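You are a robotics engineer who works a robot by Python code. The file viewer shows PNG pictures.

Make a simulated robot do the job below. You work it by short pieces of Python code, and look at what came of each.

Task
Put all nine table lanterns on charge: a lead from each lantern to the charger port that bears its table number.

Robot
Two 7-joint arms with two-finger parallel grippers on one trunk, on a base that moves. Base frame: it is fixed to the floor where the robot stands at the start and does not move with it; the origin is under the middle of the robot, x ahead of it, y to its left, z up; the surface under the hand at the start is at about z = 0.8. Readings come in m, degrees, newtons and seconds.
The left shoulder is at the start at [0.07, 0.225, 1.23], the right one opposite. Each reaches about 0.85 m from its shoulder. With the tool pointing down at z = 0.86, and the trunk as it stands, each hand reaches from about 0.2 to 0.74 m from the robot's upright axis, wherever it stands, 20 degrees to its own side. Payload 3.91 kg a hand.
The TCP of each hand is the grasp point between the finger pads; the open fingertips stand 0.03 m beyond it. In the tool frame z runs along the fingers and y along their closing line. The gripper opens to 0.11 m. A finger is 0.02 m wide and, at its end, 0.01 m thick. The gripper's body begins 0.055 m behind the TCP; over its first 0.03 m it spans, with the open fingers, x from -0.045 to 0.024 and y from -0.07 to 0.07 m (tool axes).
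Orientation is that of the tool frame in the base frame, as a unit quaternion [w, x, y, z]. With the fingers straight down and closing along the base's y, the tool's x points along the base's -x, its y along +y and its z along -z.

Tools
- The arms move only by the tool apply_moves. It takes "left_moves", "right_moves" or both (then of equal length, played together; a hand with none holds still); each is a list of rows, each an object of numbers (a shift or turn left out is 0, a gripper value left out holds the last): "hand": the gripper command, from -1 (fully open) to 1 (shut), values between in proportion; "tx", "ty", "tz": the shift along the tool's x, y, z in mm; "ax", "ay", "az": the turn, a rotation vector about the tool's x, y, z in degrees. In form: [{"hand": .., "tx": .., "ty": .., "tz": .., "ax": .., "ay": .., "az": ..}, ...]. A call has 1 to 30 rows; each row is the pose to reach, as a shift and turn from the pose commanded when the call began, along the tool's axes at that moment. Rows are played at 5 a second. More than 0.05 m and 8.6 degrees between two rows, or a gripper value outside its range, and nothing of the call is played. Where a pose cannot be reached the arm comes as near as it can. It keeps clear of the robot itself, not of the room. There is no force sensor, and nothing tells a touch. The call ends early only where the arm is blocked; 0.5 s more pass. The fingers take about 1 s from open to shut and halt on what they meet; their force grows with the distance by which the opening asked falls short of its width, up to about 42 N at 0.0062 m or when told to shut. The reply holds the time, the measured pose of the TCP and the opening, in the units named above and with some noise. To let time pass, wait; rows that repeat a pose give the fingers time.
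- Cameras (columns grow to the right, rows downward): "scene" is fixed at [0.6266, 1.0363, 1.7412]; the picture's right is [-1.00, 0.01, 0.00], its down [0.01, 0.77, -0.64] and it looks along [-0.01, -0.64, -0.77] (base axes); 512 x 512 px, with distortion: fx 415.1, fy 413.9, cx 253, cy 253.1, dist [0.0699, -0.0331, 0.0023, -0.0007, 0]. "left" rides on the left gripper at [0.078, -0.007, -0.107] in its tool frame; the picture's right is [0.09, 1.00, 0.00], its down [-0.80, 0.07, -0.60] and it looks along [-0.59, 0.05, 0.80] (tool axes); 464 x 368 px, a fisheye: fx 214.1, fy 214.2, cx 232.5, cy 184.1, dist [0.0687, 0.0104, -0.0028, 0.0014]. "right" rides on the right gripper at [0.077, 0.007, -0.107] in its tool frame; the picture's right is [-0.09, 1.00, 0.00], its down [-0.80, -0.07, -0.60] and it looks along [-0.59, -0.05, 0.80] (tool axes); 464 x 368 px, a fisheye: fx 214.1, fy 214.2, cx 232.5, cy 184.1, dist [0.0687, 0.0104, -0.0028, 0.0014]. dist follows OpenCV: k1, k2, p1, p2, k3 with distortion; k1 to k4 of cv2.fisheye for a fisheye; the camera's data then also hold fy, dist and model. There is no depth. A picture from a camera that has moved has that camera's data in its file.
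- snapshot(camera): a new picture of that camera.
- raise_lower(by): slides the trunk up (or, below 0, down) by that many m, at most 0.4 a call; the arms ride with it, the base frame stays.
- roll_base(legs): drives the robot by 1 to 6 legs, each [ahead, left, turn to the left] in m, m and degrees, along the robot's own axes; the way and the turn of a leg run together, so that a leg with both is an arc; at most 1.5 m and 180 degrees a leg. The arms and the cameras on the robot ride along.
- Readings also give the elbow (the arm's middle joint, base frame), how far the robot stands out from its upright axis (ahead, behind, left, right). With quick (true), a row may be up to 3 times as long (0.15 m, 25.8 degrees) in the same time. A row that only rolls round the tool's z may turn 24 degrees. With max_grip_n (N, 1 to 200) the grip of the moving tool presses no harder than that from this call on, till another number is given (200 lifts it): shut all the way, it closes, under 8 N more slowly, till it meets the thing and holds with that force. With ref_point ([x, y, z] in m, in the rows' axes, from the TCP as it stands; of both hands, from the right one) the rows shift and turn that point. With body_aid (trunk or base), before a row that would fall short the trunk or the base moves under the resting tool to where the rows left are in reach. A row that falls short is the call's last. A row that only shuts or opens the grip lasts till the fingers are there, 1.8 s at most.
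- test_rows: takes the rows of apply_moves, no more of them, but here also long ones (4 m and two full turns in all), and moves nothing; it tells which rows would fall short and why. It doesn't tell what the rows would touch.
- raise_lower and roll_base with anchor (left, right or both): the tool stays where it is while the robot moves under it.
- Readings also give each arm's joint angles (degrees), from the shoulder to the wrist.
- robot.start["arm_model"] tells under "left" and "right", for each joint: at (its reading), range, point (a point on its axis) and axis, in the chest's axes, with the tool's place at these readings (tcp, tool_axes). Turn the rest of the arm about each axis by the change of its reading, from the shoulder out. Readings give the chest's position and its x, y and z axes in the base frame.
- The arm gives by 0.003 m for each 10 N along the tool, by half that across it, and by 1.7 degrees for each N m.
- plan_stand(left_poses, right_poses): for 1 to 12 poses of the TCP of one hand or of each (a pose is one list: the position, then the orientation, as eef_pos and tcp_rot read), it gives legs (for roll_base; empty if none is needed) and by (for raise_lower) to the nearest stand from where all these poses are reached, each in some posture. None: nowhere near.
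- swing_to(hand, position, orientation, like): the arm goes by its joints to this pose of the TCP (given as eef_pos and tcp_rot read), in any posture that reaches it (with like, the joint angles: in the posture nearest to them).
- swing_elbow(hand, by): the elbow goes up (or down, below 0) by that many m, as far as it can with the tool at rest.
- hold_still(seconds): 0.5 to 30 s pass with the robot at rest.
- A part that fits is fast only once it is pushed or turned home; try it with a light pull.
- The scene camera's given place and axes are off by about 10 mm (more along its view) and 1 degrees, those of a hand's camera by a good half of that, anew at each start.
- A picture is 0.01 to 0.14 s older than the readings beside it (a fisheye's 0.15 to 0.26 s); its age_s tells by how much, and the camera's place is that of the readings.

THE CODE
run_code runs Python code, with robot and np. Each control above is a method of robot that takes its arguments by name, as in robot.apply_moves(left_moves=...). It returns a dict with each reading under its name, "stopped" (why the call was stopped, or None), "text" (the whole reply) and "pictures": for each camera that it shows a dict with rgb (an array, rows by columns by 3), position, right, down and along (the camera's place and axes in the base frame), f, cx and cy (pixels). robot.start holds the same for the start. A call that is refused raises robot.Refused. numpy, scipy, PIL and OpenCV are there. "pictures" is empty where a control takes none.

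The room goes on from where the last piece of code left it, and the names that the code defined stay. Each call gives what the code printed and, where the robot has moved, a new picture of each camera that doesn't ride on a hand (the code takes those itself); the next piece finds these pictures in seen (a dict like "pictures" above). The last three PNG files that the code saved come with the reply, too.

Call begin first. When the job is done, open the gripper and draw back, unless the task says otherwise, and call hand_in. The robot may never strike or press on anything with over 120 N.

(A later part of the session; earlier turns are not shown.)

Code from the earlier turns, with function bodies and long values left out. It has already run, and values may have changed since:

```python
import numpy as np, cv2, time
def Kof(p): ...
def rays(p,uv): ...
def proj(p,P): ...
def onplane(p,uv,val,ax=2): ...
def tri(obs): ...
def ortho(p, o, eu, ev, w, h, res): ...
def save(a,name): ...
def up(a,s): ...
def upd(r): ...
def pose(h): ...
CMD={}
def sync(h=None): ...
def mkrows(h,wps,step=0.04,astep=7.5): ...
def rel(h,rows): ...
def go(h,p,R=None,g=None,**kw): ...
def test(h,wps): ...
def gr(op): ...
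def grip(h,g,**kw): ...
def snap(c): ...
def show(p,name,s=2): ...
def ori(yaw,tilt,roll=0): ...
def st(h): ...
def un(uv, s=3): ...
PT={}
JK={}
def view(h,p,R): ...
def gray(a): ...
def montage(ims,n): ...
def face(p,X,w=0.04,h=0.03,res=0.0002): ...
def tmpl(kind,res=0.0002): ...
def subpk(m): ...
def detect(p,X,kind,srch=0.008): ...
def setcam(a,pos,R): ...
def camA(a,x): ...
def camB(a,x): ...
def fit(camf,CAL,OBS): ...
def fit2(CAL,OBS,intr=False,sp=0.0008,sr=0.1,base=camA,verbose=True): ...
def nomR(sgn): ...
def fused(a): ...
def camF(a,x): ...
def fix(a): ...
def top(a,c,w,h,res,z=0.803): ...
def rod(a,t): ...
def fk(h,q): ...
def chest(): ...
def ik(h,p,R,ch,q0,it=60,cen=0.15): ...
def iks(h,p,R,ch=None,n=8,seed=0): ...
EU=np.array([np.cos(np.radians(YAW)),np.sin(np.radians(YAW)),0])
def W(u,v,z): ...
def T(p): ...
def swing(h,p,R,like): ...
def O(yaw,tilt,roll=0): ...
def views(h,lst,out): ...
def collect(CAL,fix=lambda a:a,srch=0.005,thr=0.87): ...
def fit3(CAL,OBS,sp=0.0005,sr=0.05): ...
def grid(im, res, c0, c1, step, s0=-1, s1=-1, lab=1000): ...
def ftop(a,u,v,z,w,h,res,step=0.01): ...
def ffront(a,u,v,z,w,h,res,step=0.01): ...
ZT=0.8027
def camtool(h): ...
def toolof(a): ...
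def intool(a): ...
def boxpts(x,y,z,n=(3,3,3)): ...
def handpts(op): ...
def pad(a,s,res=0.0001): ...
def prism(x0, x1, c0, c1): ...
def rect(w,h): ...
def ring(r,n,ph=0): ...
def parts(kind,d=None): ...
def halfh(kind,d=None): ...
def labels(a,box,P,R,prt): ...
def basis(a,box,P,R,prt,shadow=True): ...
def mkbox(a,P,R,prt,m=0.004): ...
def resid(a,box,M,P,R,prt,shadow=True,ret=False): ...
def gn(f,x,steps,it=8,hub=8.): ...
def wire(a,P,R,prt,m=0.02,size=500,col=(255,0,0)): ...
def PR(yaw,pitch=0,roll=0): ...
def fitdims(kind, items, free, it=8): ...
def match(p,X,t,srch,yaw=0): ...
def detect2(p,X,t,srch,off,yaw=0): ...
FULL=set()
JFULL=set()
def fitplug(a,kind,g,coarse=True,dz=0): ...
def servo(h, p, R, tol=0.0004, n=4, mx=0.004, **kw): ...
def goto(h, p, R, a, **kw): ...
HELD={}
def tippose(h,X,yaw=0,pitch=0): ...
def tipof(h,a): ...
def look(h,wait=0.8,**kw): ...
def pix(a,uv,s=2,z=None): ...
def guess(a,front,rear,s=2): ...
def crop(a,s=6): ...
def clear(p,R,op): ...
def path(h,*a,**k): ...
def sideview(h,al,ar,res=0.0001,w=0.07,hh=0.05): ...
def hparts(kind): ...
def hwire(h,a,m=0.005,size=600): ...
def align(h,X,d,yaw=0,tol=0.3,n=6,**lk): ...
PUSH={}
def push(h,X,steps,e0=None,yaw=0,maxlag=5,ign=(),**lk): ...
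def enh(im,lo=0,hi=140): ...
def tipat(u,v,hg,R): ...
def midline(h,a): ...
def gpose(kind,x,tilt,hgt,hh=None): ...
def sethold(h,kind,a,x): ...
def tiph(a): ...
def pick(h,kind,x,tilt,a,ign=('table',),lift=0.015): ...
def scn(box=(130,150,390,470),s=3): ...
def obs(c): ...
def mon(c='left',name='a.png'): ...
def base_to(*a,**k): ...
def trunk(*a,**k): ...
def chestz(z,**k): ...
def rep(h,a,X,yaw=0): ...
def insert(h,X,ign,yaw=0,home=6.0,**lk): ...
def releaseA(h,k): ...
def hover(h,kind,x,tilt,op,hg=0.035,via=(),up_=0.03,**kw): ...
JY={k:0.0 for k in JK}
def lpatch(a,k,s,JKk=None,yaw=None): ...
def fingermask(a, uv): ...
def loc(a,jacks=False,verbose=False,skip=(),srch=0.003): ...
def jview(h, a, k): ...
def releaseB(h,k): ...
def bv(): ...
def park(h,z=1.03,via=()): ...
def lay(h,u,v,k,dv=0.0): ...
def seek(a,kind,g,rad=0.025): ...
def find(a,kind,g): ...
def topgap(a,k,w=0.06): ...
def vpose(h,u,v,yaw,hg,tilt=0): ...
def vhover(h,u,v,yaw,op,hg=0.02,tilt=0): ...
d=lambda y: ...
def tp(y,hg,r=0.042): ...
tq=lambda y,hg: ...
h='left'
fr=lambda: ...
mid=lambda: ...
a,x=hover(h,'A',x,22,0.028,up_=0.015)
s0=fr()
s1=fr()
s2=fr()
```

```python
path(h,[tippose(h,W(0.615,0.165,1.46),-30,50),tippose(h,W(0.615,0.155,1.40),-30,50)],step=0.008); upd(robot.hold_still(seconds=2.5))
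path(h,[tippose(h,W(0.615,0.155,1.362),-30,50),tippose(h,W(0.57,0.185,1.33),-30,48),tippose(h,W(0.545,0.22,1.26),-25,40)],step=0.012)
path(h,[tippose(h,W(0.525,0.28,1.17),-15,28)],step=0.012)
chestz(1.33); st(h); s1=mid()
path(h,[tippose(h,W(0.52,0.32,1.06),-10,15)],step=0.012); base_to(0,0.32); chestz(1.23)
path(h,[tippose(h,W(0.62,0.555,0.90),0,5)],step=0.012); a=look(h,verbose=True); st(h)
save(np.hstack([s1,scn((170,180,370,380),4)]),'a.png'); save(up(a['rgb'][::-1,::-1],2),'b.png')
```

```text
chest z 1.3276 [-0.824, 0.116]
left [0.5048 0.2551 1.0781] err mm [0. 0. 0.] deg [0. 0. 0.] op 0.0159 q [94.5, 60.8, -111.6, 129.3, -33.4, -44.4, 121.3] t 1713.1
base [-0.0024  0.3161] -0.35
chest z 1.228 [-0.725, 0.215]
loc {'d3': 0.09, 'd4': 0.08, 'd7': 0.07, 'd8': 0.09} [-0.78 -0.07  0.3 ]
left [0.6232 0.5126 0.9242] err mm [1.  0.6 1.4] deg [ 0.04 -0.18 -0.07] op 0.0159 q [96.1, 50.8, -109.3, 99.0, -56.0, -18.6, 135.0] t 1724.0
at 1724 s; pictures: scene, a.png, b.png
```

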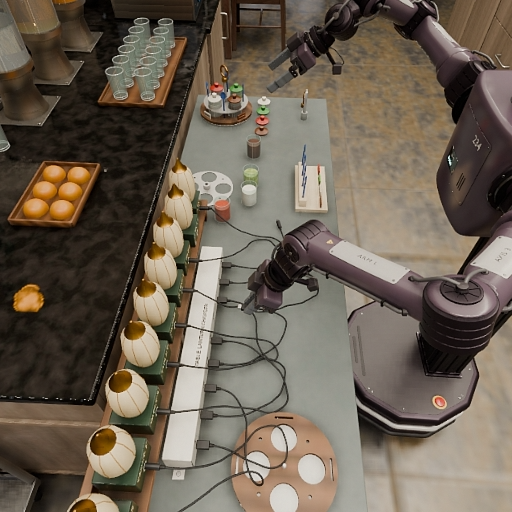

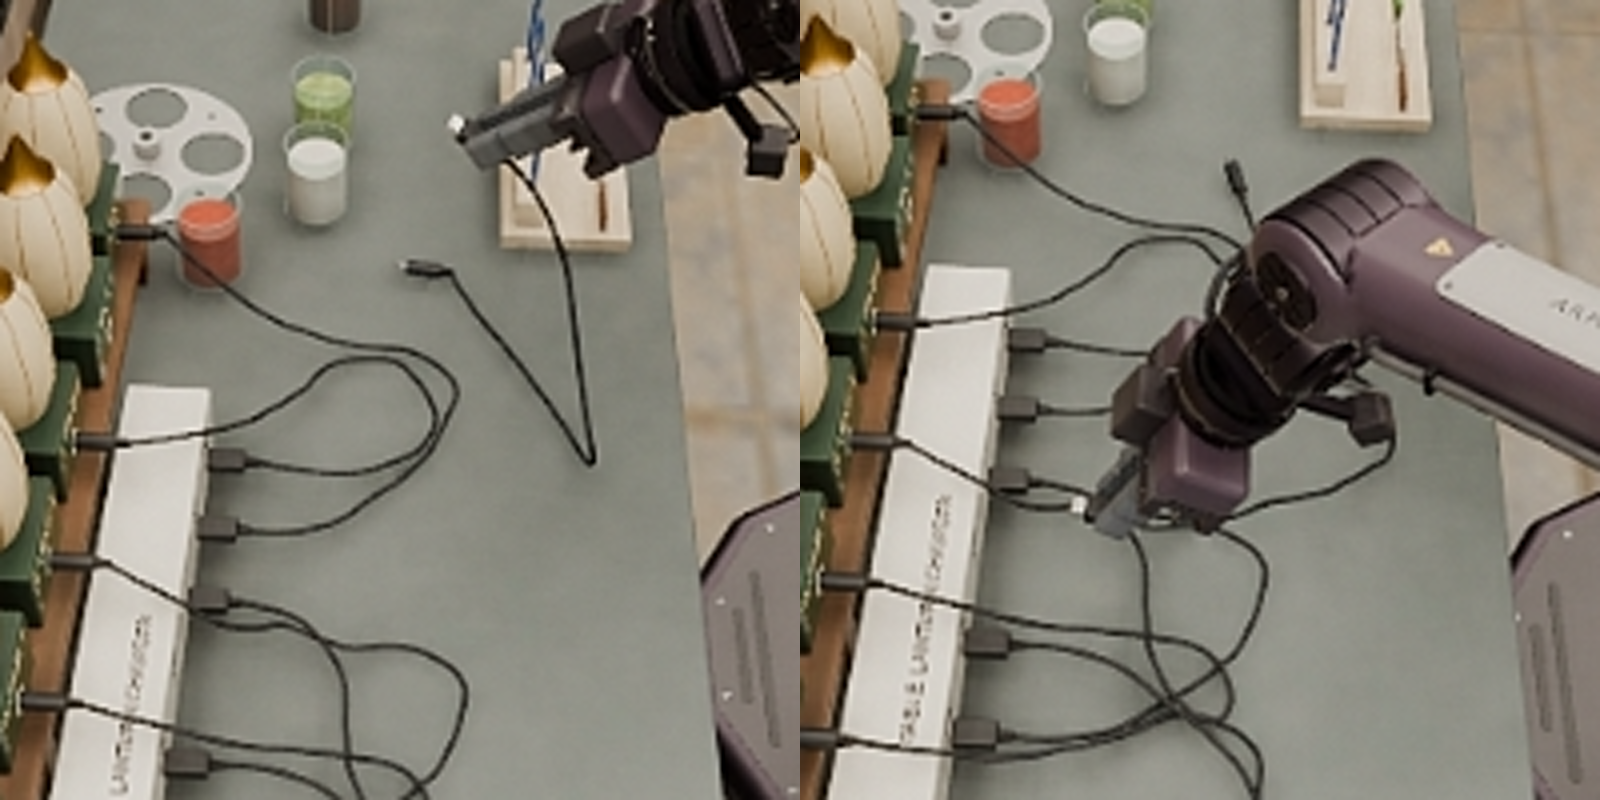

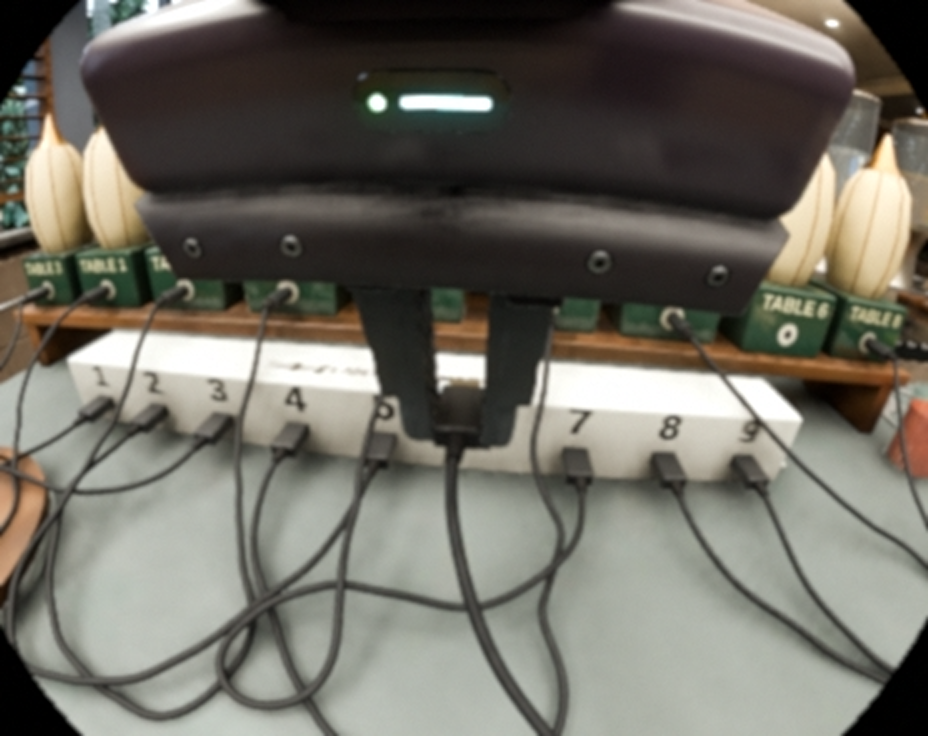

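```python
k=6; v=T(PT[k])[1]
path(h,[tippose(h,W(0.668,0.558,0.87)),tippose(h,W(0.668,0.557,0.8227)),tippose(h,PT[k]-EU*0.016)],step=0.008)
a=look(h,verbose=True); rep(h,a,PT[k]); st(h)
save(np.hstack([hwire(h,a,0.01,736),up(a['rgb'][::-1,::-1],2)]),'b.png'); save(mid(),'a.png')
```

```text
loc {'d4': 0.06, 'd7': 0.09, 'd8': 0.08} [-0.37  0.64 -0.02]
tip [-16.28  -0.47   0.56] rot [-0.1 -0.2  0. ] op 0.0159 n 3
left [0.6733 0.4998 0.8487] err mm [-0.4 -1.1  0.1] deg [-0.14 -0.22 -0.06] op 0.0159 q [88.3, 37.3, -111.6, 76.1, -50.3, -10.4, 129.1] t 1729.2
at 1729 s; pictures: scene, b.png, a.png
```

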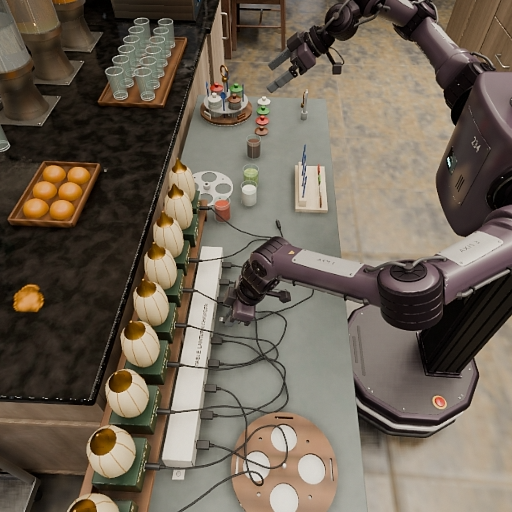

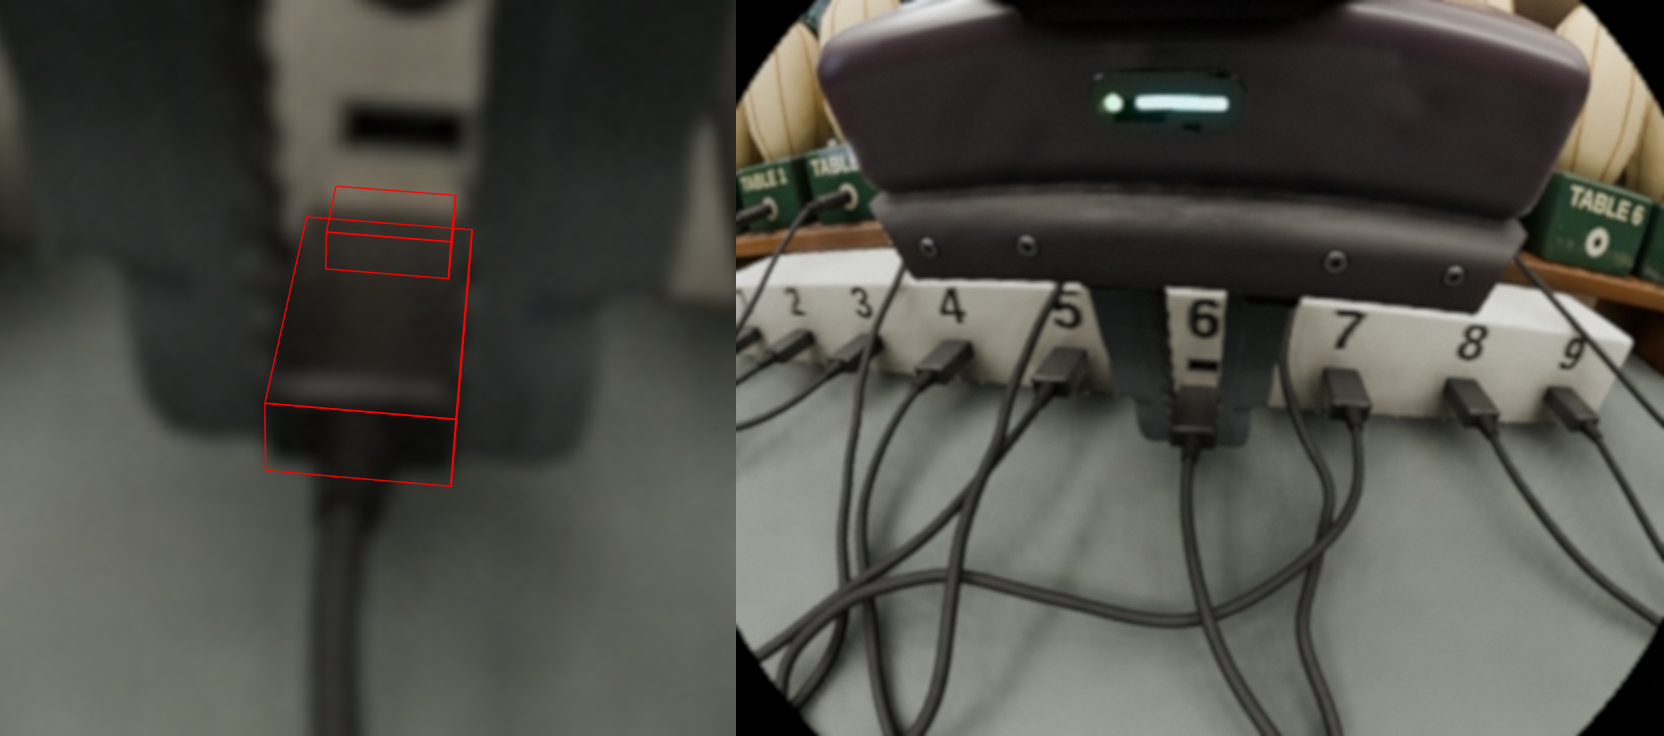

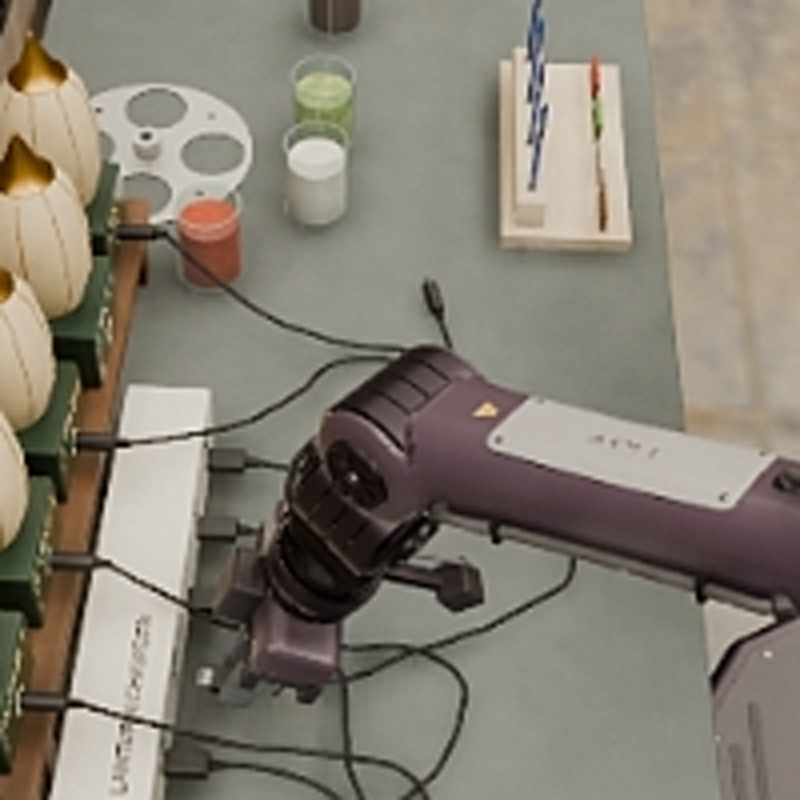

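```python
ok=insert(h,PT[k],('charger',),home=5)
if ok: releaseA(h,k)
save(mid(),'a.png')
```

```text
tip [-16.23  -0.34   0.58] rot [-0.1 -0.2  0. ] op 0.0159 n 3
tip [-3.77 -0.96  0.27] rot [-0.1 -0.2  0. ] op 0.0159 n 3
tip [-3.9   0.57 -0.45] rot [-0.  -0.3  0.1] op 0.0159 n 3
tip [-3.89  0.51 -0.43] rot [-0.  -0.3  0. ] op 0.0159 n 3
tip [-3.7  -0.13 -0.33] rot [-0.1 -0.2  0.1] op 0.0159 n 3
tip [-1.45 -0.46 -0.22] rot [-0.1 -0.2 -0. ] op 0.0159 n 3    lag 0.74
tip [-0.12 -0.12 -0.19] rot [-0.1  0.1 -0. ] op 0.0159 n 3    lag 1.92
tip [ 1.02 -0.19 -0.22] rot [0.  0.2 0.1] op 0.0159 n 3    lag 3.27
tip [ 2.17 -0.23 -0.23] rot [0.  0.4 0. ] op 0.0159 n 3    lag 4.62
tip [ 5.61 -0.26 -0.18] rot [0.  0.1 0. ] op 0.0159 n 3    lag 2.79
tip [ 6.47 -0.29 -0.23] rot [-0.   0.2  0.1] op 0.0159 n 3    lag 3.53
tip [ 6.5  -0.28 -0.25] rot [-0.1  0.4 -0. ] op 0.0159 n 3    lag 5.1
tip [ 6.55 -0.29 -0.24] rot [-0.   0.6 -0. ] op 0.0159 n 3    lag 6.65
tip [ 6.52 -0.33 -0.19] rot [-0.1 -0.1  0. ] op 0.0159 n 3    lag 0.33
tip [ 6.44 -0.21 -0.13] rot [-0.2 -0.3 -0.1] op 0.0159 n 3    lag -1.19
tip [ 6.41 -0.27 -0.21] rot [-0.2 -0.2  0. ] op 0.0159 n 3    lag 0.64
home depth 6.55 gave on pull 0.11 now [ 6.41 -0.27 -0.21]
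at 1751 s; pictures: scene, c.png, a.png
```

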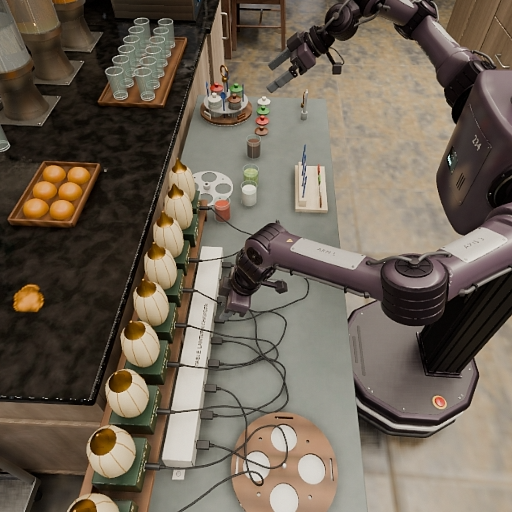

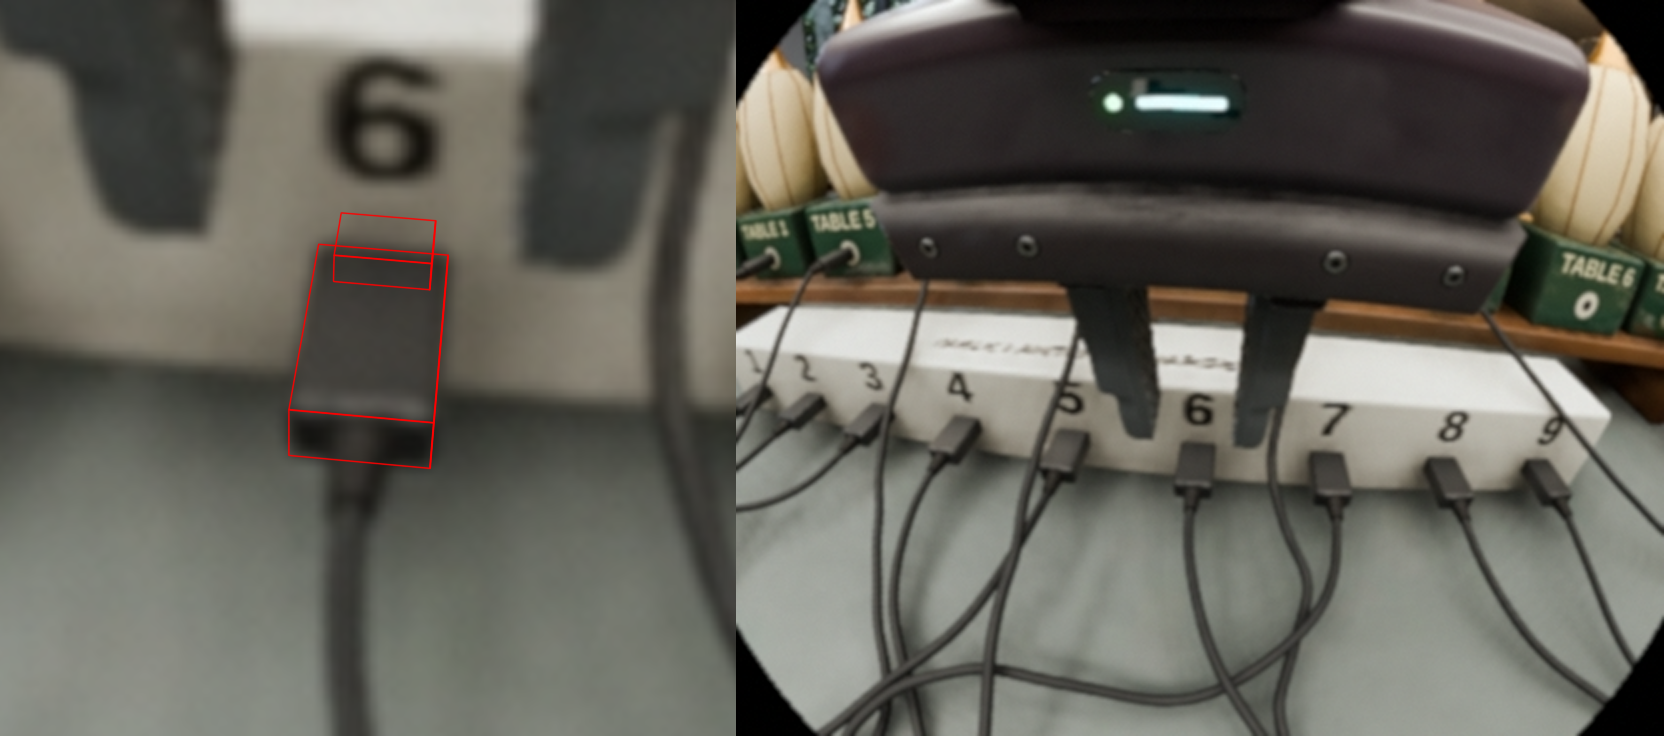

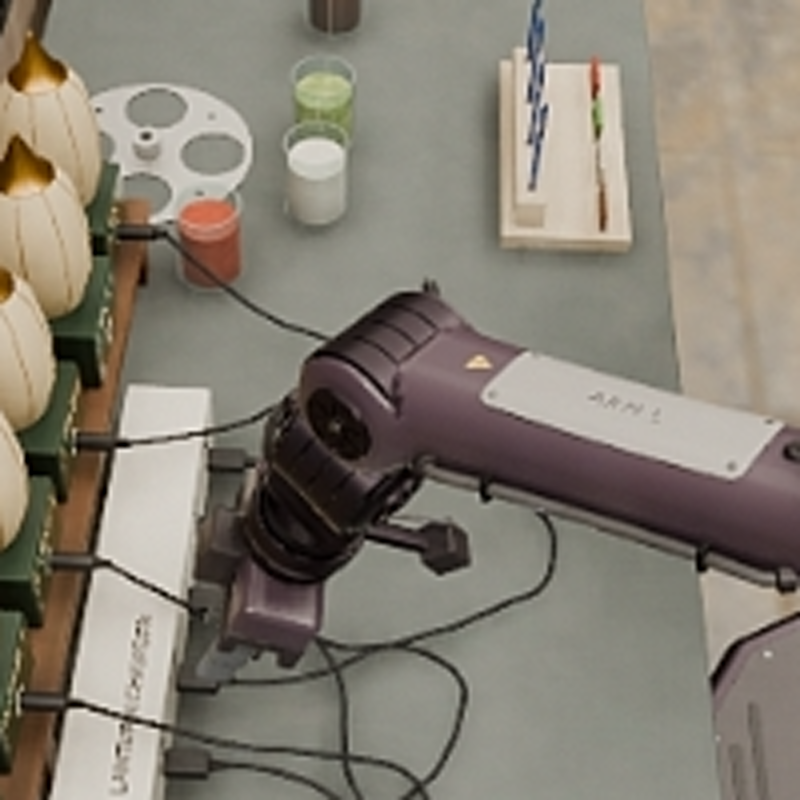

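```python
path(h,[(W(0.60,0.53,1.0),O(0,25))]); base_to(0,0.06)
path(h,[(W(0.535,0.20,0.96),O(-70,25))]); a=look(h); st(h)
save(np.hstack([ftop(a,0.53,0.19,ZT+0.004,0.2,0.2,0.2/736),up(a['rgb'][::-1,::-1],2)]),'b.png')
```

```text
base [0.0011 0.062 ] 0.25
left [0.5482 0.1612 0.9603] err mm [ 0.4 -0.5  0.3] deg [0.08 0.13 0.34] op 0.0269 q [101.8, 47.5, -109.1, 99.7, -54.2, 13.2, 75.6] t 1759.3
at 1759 s; pictures: scene, b.png
```

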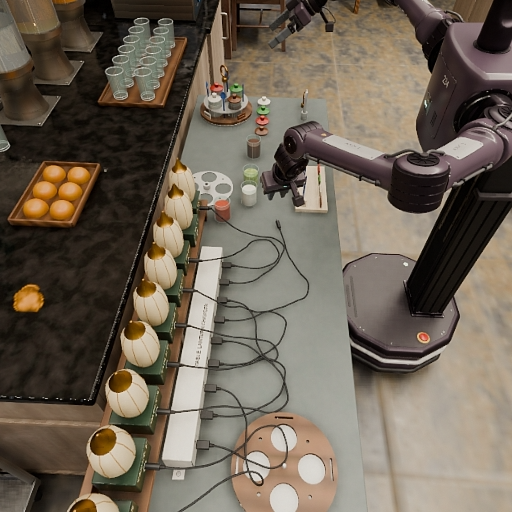

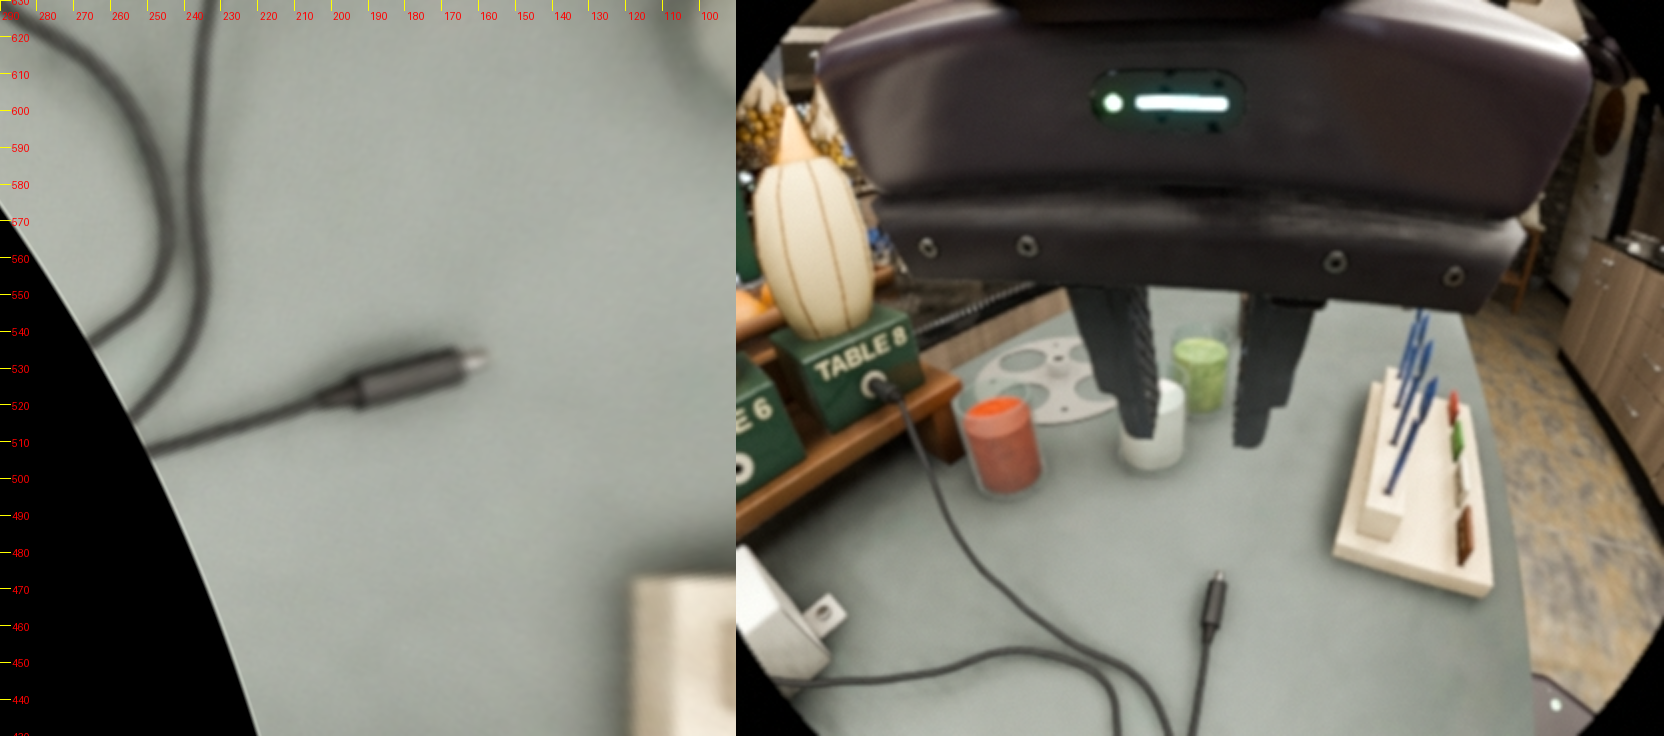

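```python
a,x=hover(h,'B',np.array([0.531,0.166,-75.]),28,0.024)
pick(h,'B',x,28,a)
```

```text
left [0.5356 0.1557 0.8675] err mm [-0.1  0.2  0.9] deg [ 0.22  0.03 -0.17] op 0.0235 q [90.7, 46.5, -113.2, 96.3, -42.0, 9.8, 65.6] t 1761.2
seek [  0.5332   0.1656 -66.    ] 0.64 fit [  0.5309   0.1692 -75.2306] 4.7
x [  0.5309   0.1692 -75.2306] x1 [  0.5299   0.1676 -75.1453] 6.980330094886063
tip height 0.18 n 0
x0 [  0.5304   0.1688 -74.8019] 8.21372657472321
op 0.0108
held [-12.4787   0.35    33.4863] tilt 28.052583060995687
op 0.0108
at 1768 s; pictures: scene, b.png, a.png
```

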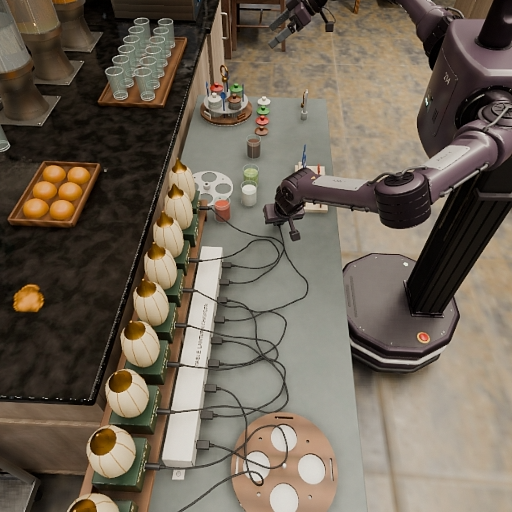

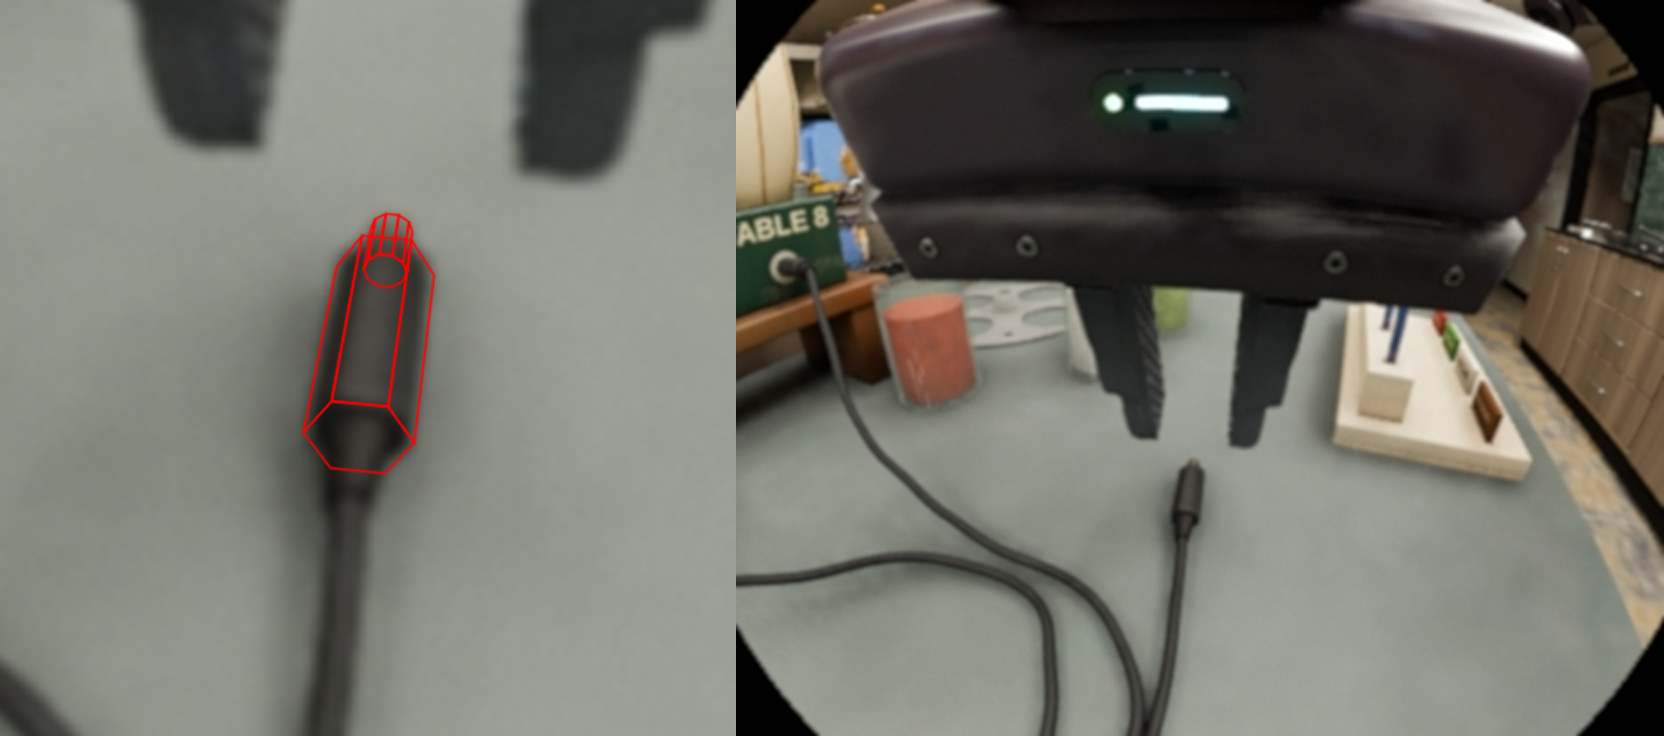

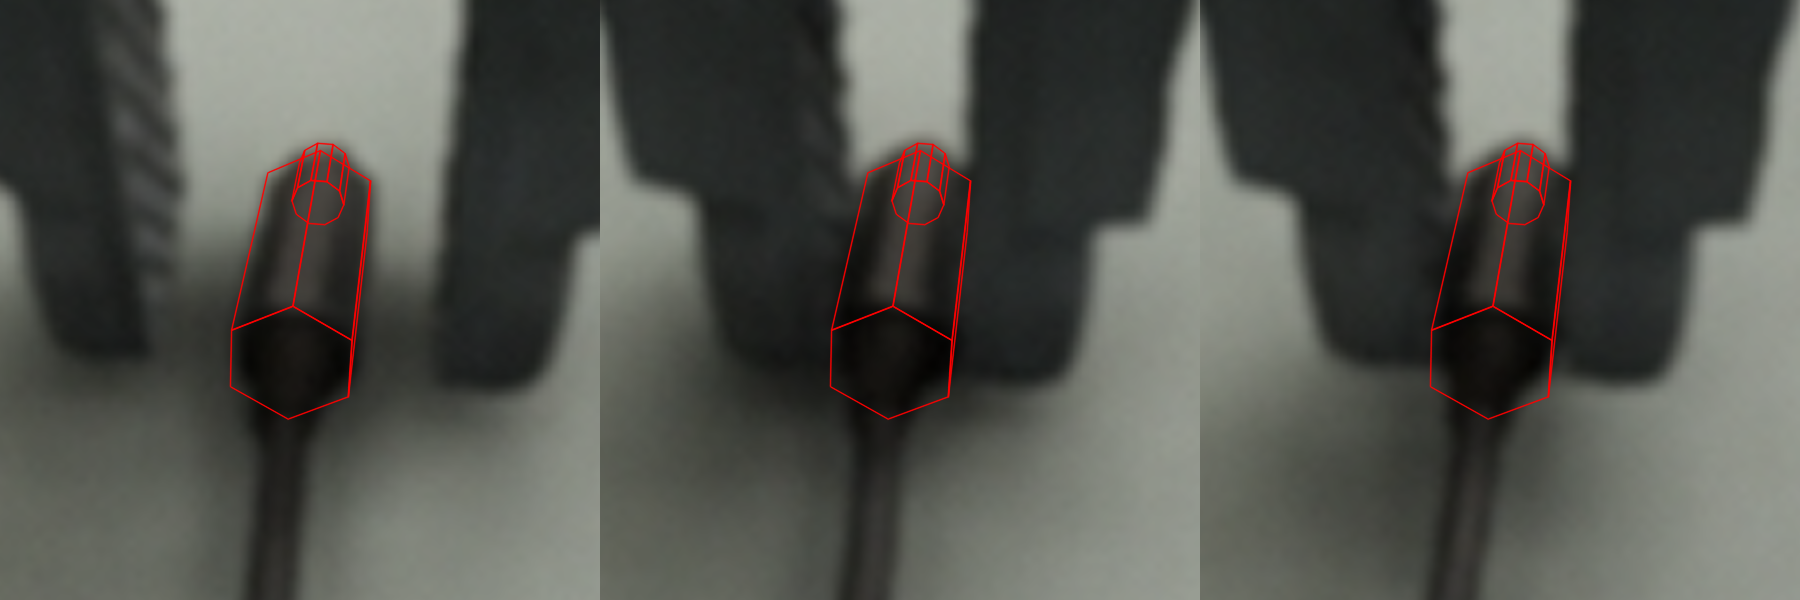

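```python
k=6; HELD[h]['P']=HELD[h]['P']+HELD[h]['R'][:,0]*0.0015
path(h,[tippose(h,W(0.535,0.20,0.90),-70,0),tippose(h,W(0.57,0.26,0.97),-25,0)],step=0.012); base_to(0,0.12)
path(h,[tippose(h,W(0.67,0.3077,0.95),0,0),tippose(h,W(0.70,0.3077,0.91),0,0),tippose(h,JK[k]-EU*0.025)],step=0.012); st(h)
lk=dict(jacks=(4,9,8))
a=look(h,verbose=True,**lk); rep(h,a,JK[k]); jview(h,a,k); save(mid(),'a.png'); print(JY[6])
```

```text
base [-0.0029  0.1162] 0.25
left [0.718  0.259  0.9139] err mm [ 0.6  1.7 -0.6] deg [-0.33  0.05 -0.28] op 0.0108 q [91.3, 28.8, -107.8, 67.0, -52.4, -9.8, 128.4] t 1779.3
loc {'t4l': 0.13, 't4r': 0.18, 't9l': 0.2, 't9r': 0.1, 't8l': 0.17, 't8r': 0.12} [-1.43  0.8  -0.13]
tip [-25.36   1.95  -0.66] rot [-0.3  0.1 -0.3] op 0.0108 n 6
0.0
at 1780 s; pictures: scene, b.png, a.png
```

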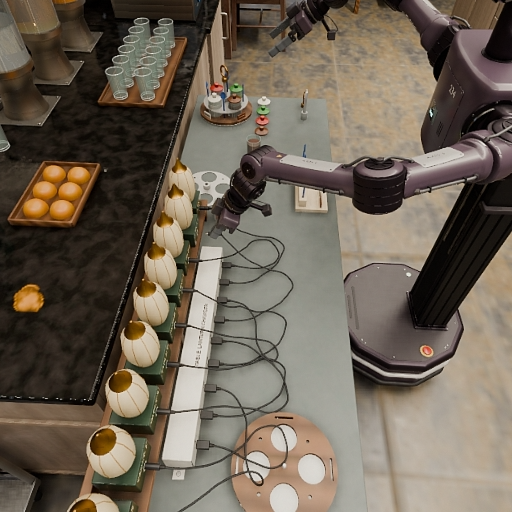

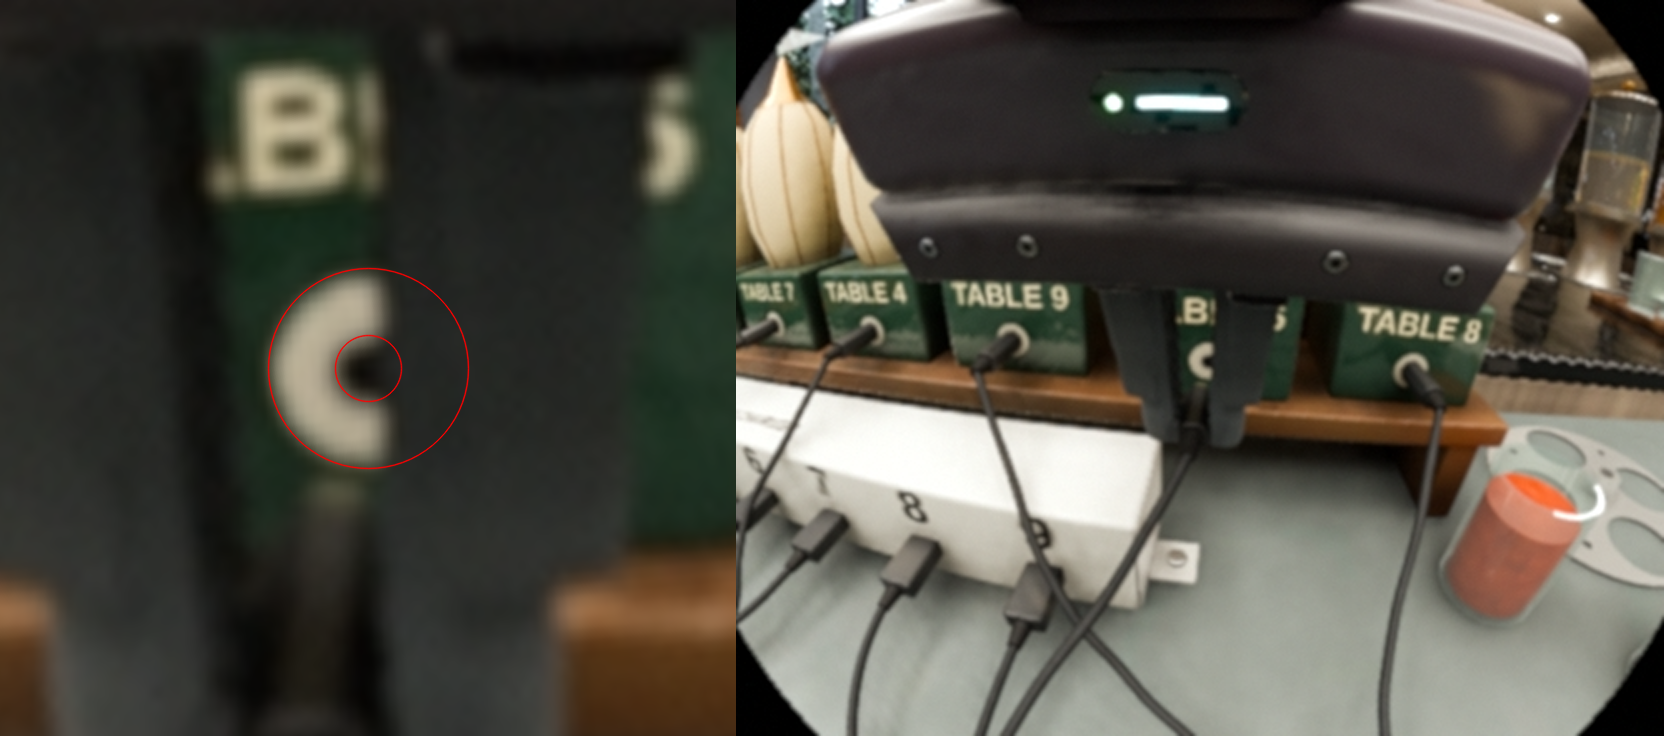

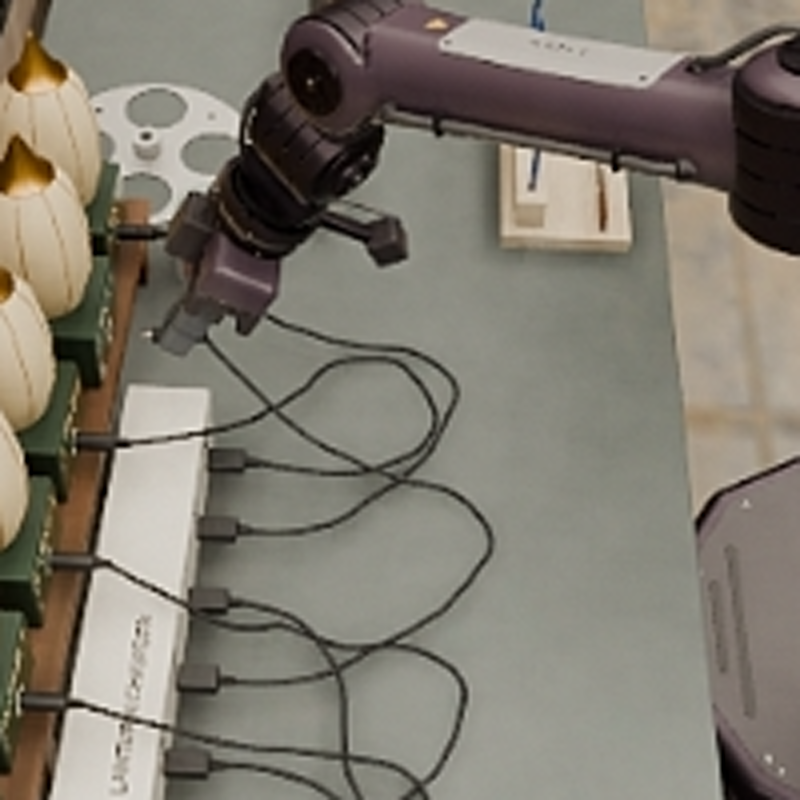

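```python
ok=insert(h,JK[k],('base%d'%k,'globe%d'%k),yaw=0,home=13,**lk)
save(up(PUSH['a']['rgb'][::-1,::-1],2),'b.png')
```

```text
tip [-25.36   1.88  -0.7 ] rot [-0.3  0.1 -0.3] op 0.0108 n 6
tip [-4.69 -0.64 -0.32] rot [-0.3  0.2 -0.2] op 0.0108 n 6
tip [-4.32 -0.24 -0.18] rot [-0.3  0.2 -0.3] op 0.0108 n 6
tip [-1.03  0.16  0.13] rot [-0.2  0.3 -0.1] op 0.0108 n 6    lag -0.29
tip [0.3  0.2  0.17] rot [-0.1  0.2 -0. ] op 0.0108 n 6    lag 0.88
tip [1.92 0.2  0.16] rot [-0.1  0.4 -0.1] op 0.0108 n 6    lag 1.76
tip [4.94 0.03 0.1 ] rot [-0.   0.4  0. ] op 0.0108 n 5    lag 1.24
tip [5.76 0.15 0.13] rot [-0.1  0.4 -0.2] op 0.0108 n 5    lag 2.02
tip [7.   0.13 0.14] rot [-0.2  0.4 -0.2] op 0.0108 n 5    lag 2.38
tip [7.11 0.1  0.12] rot [-0.1  0.5 -0.2] op 0.0108 n 5    lag 3.87
tip [ 9.03 -0.24 -0.12] rot [-0.1  0.7 -0.1] op 0.0108 n 5    lag 3.55
tip [11.35 -0.46 -0.21] rot [-0.1  0.5 -0.1] op 0.0108 n 5    lag 2.83
tip [14.79 -0.51 -0.2 ] rot [-0.2  0.3 -0.2] op 0.0108 n 5    lag 0.99
tip [14.9  -0.53 -0.21] rot [-0.2  0.4 -0.2] op 0.0108 n 5    lag 2.48
tip [14.95 -0.52 -0.21] rot [-0.1  0.6 -0.2] op 0.0108 n 5    lag 4.03
tip [15.01 -0.73 -0.26] rot [-0.1  0.9 -0.2] op 0.0108 n 5    lag 5.57
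tip [15.04 -0.77 -0.27] rot [-0.1  1.  -0.1] op 0.0108 n 5    lag 7.14
tip [15.01 -0.63 -0.2 ] rot [-0.2  0.2 -0.2] op 0.0108 n 5    lag 0.34
tip [14.98 -0.7  -0.19] rot [-0.2  0.2 -0.2] op 0.0108 n 5    lag -1.24
tip [14.99 -0.69 -0.2 ] rot [-0.2  0.3 -0.2] op 0.0108 n 5    lag 0.55
home depth 15.04 gave on pull 0.06 now [14.99 -0.69 -0.2 ]
at 1806 s; pictures: scene, a.png, b.png
```

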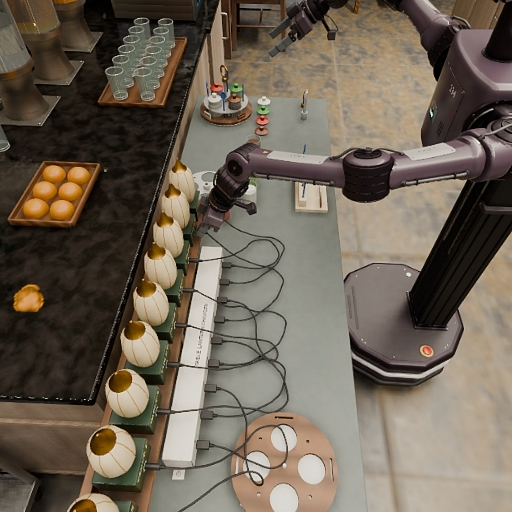

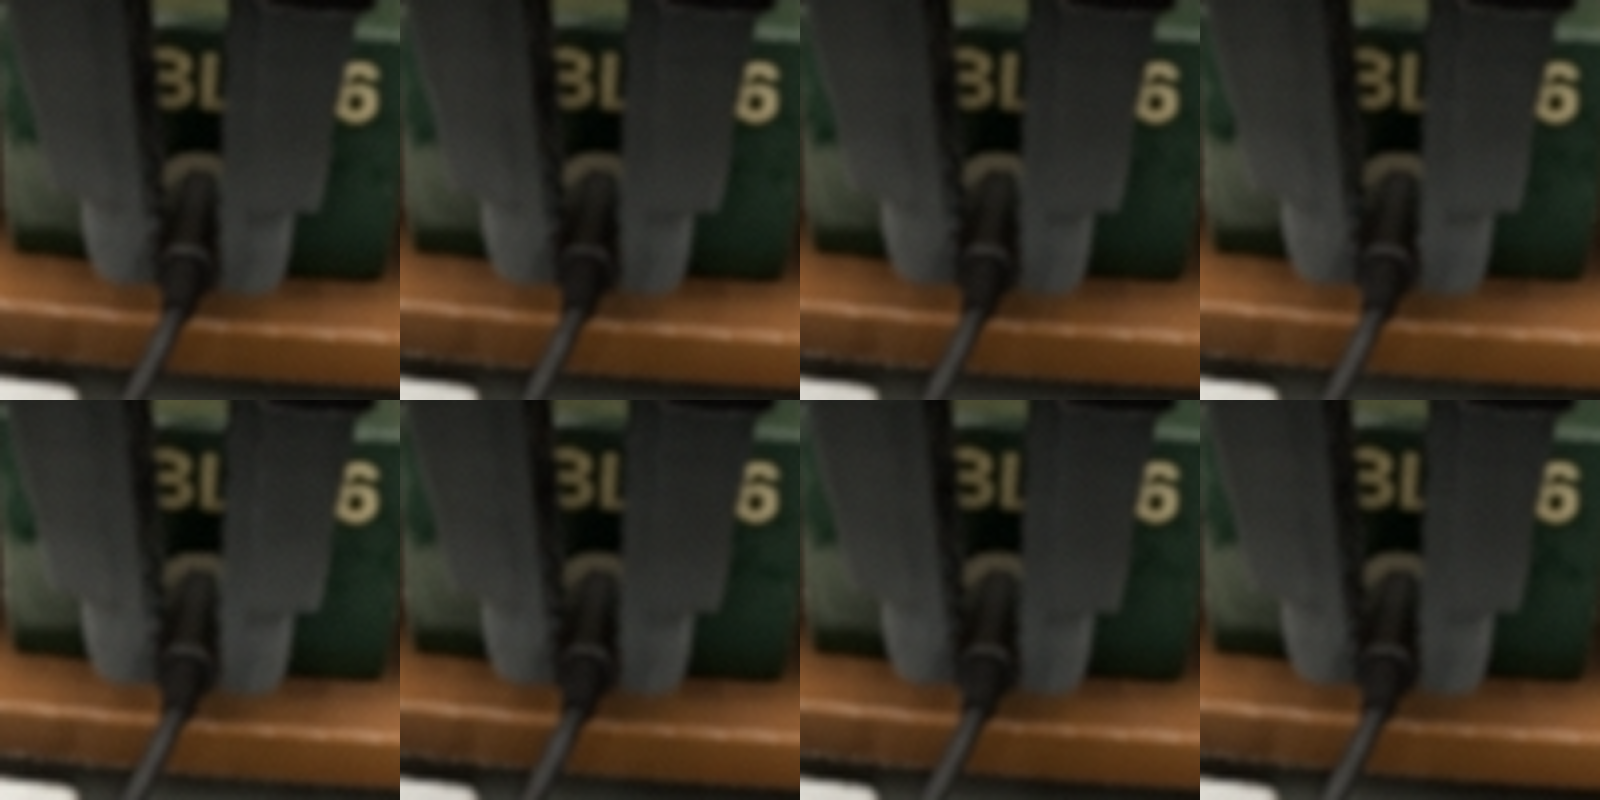

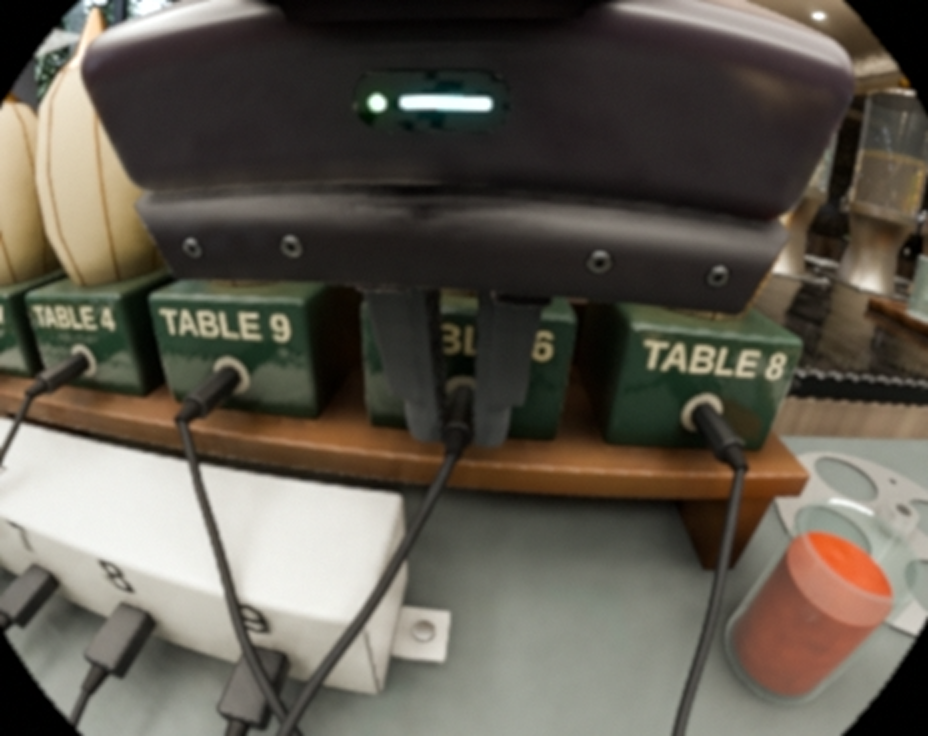

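```python
JK[6]=W(0.766,0.3072,0.8908); releaseB(h,6); print(FULL,JFULL)
```

```text
loc {'t4l': 0.15, 't4r': 0.1, 't9l': 0.23, 't6l': 0.12, 't6r': 0.06, 't8r': 0.14} [0.19 0.6  0.48]
{1, 2, 3, 4, 5, 6, 7, 8, 9} {1, 2, 3, 4, 5, 6, 7, 8, 9}
at 1810 s; pictures: scene, c.png
```

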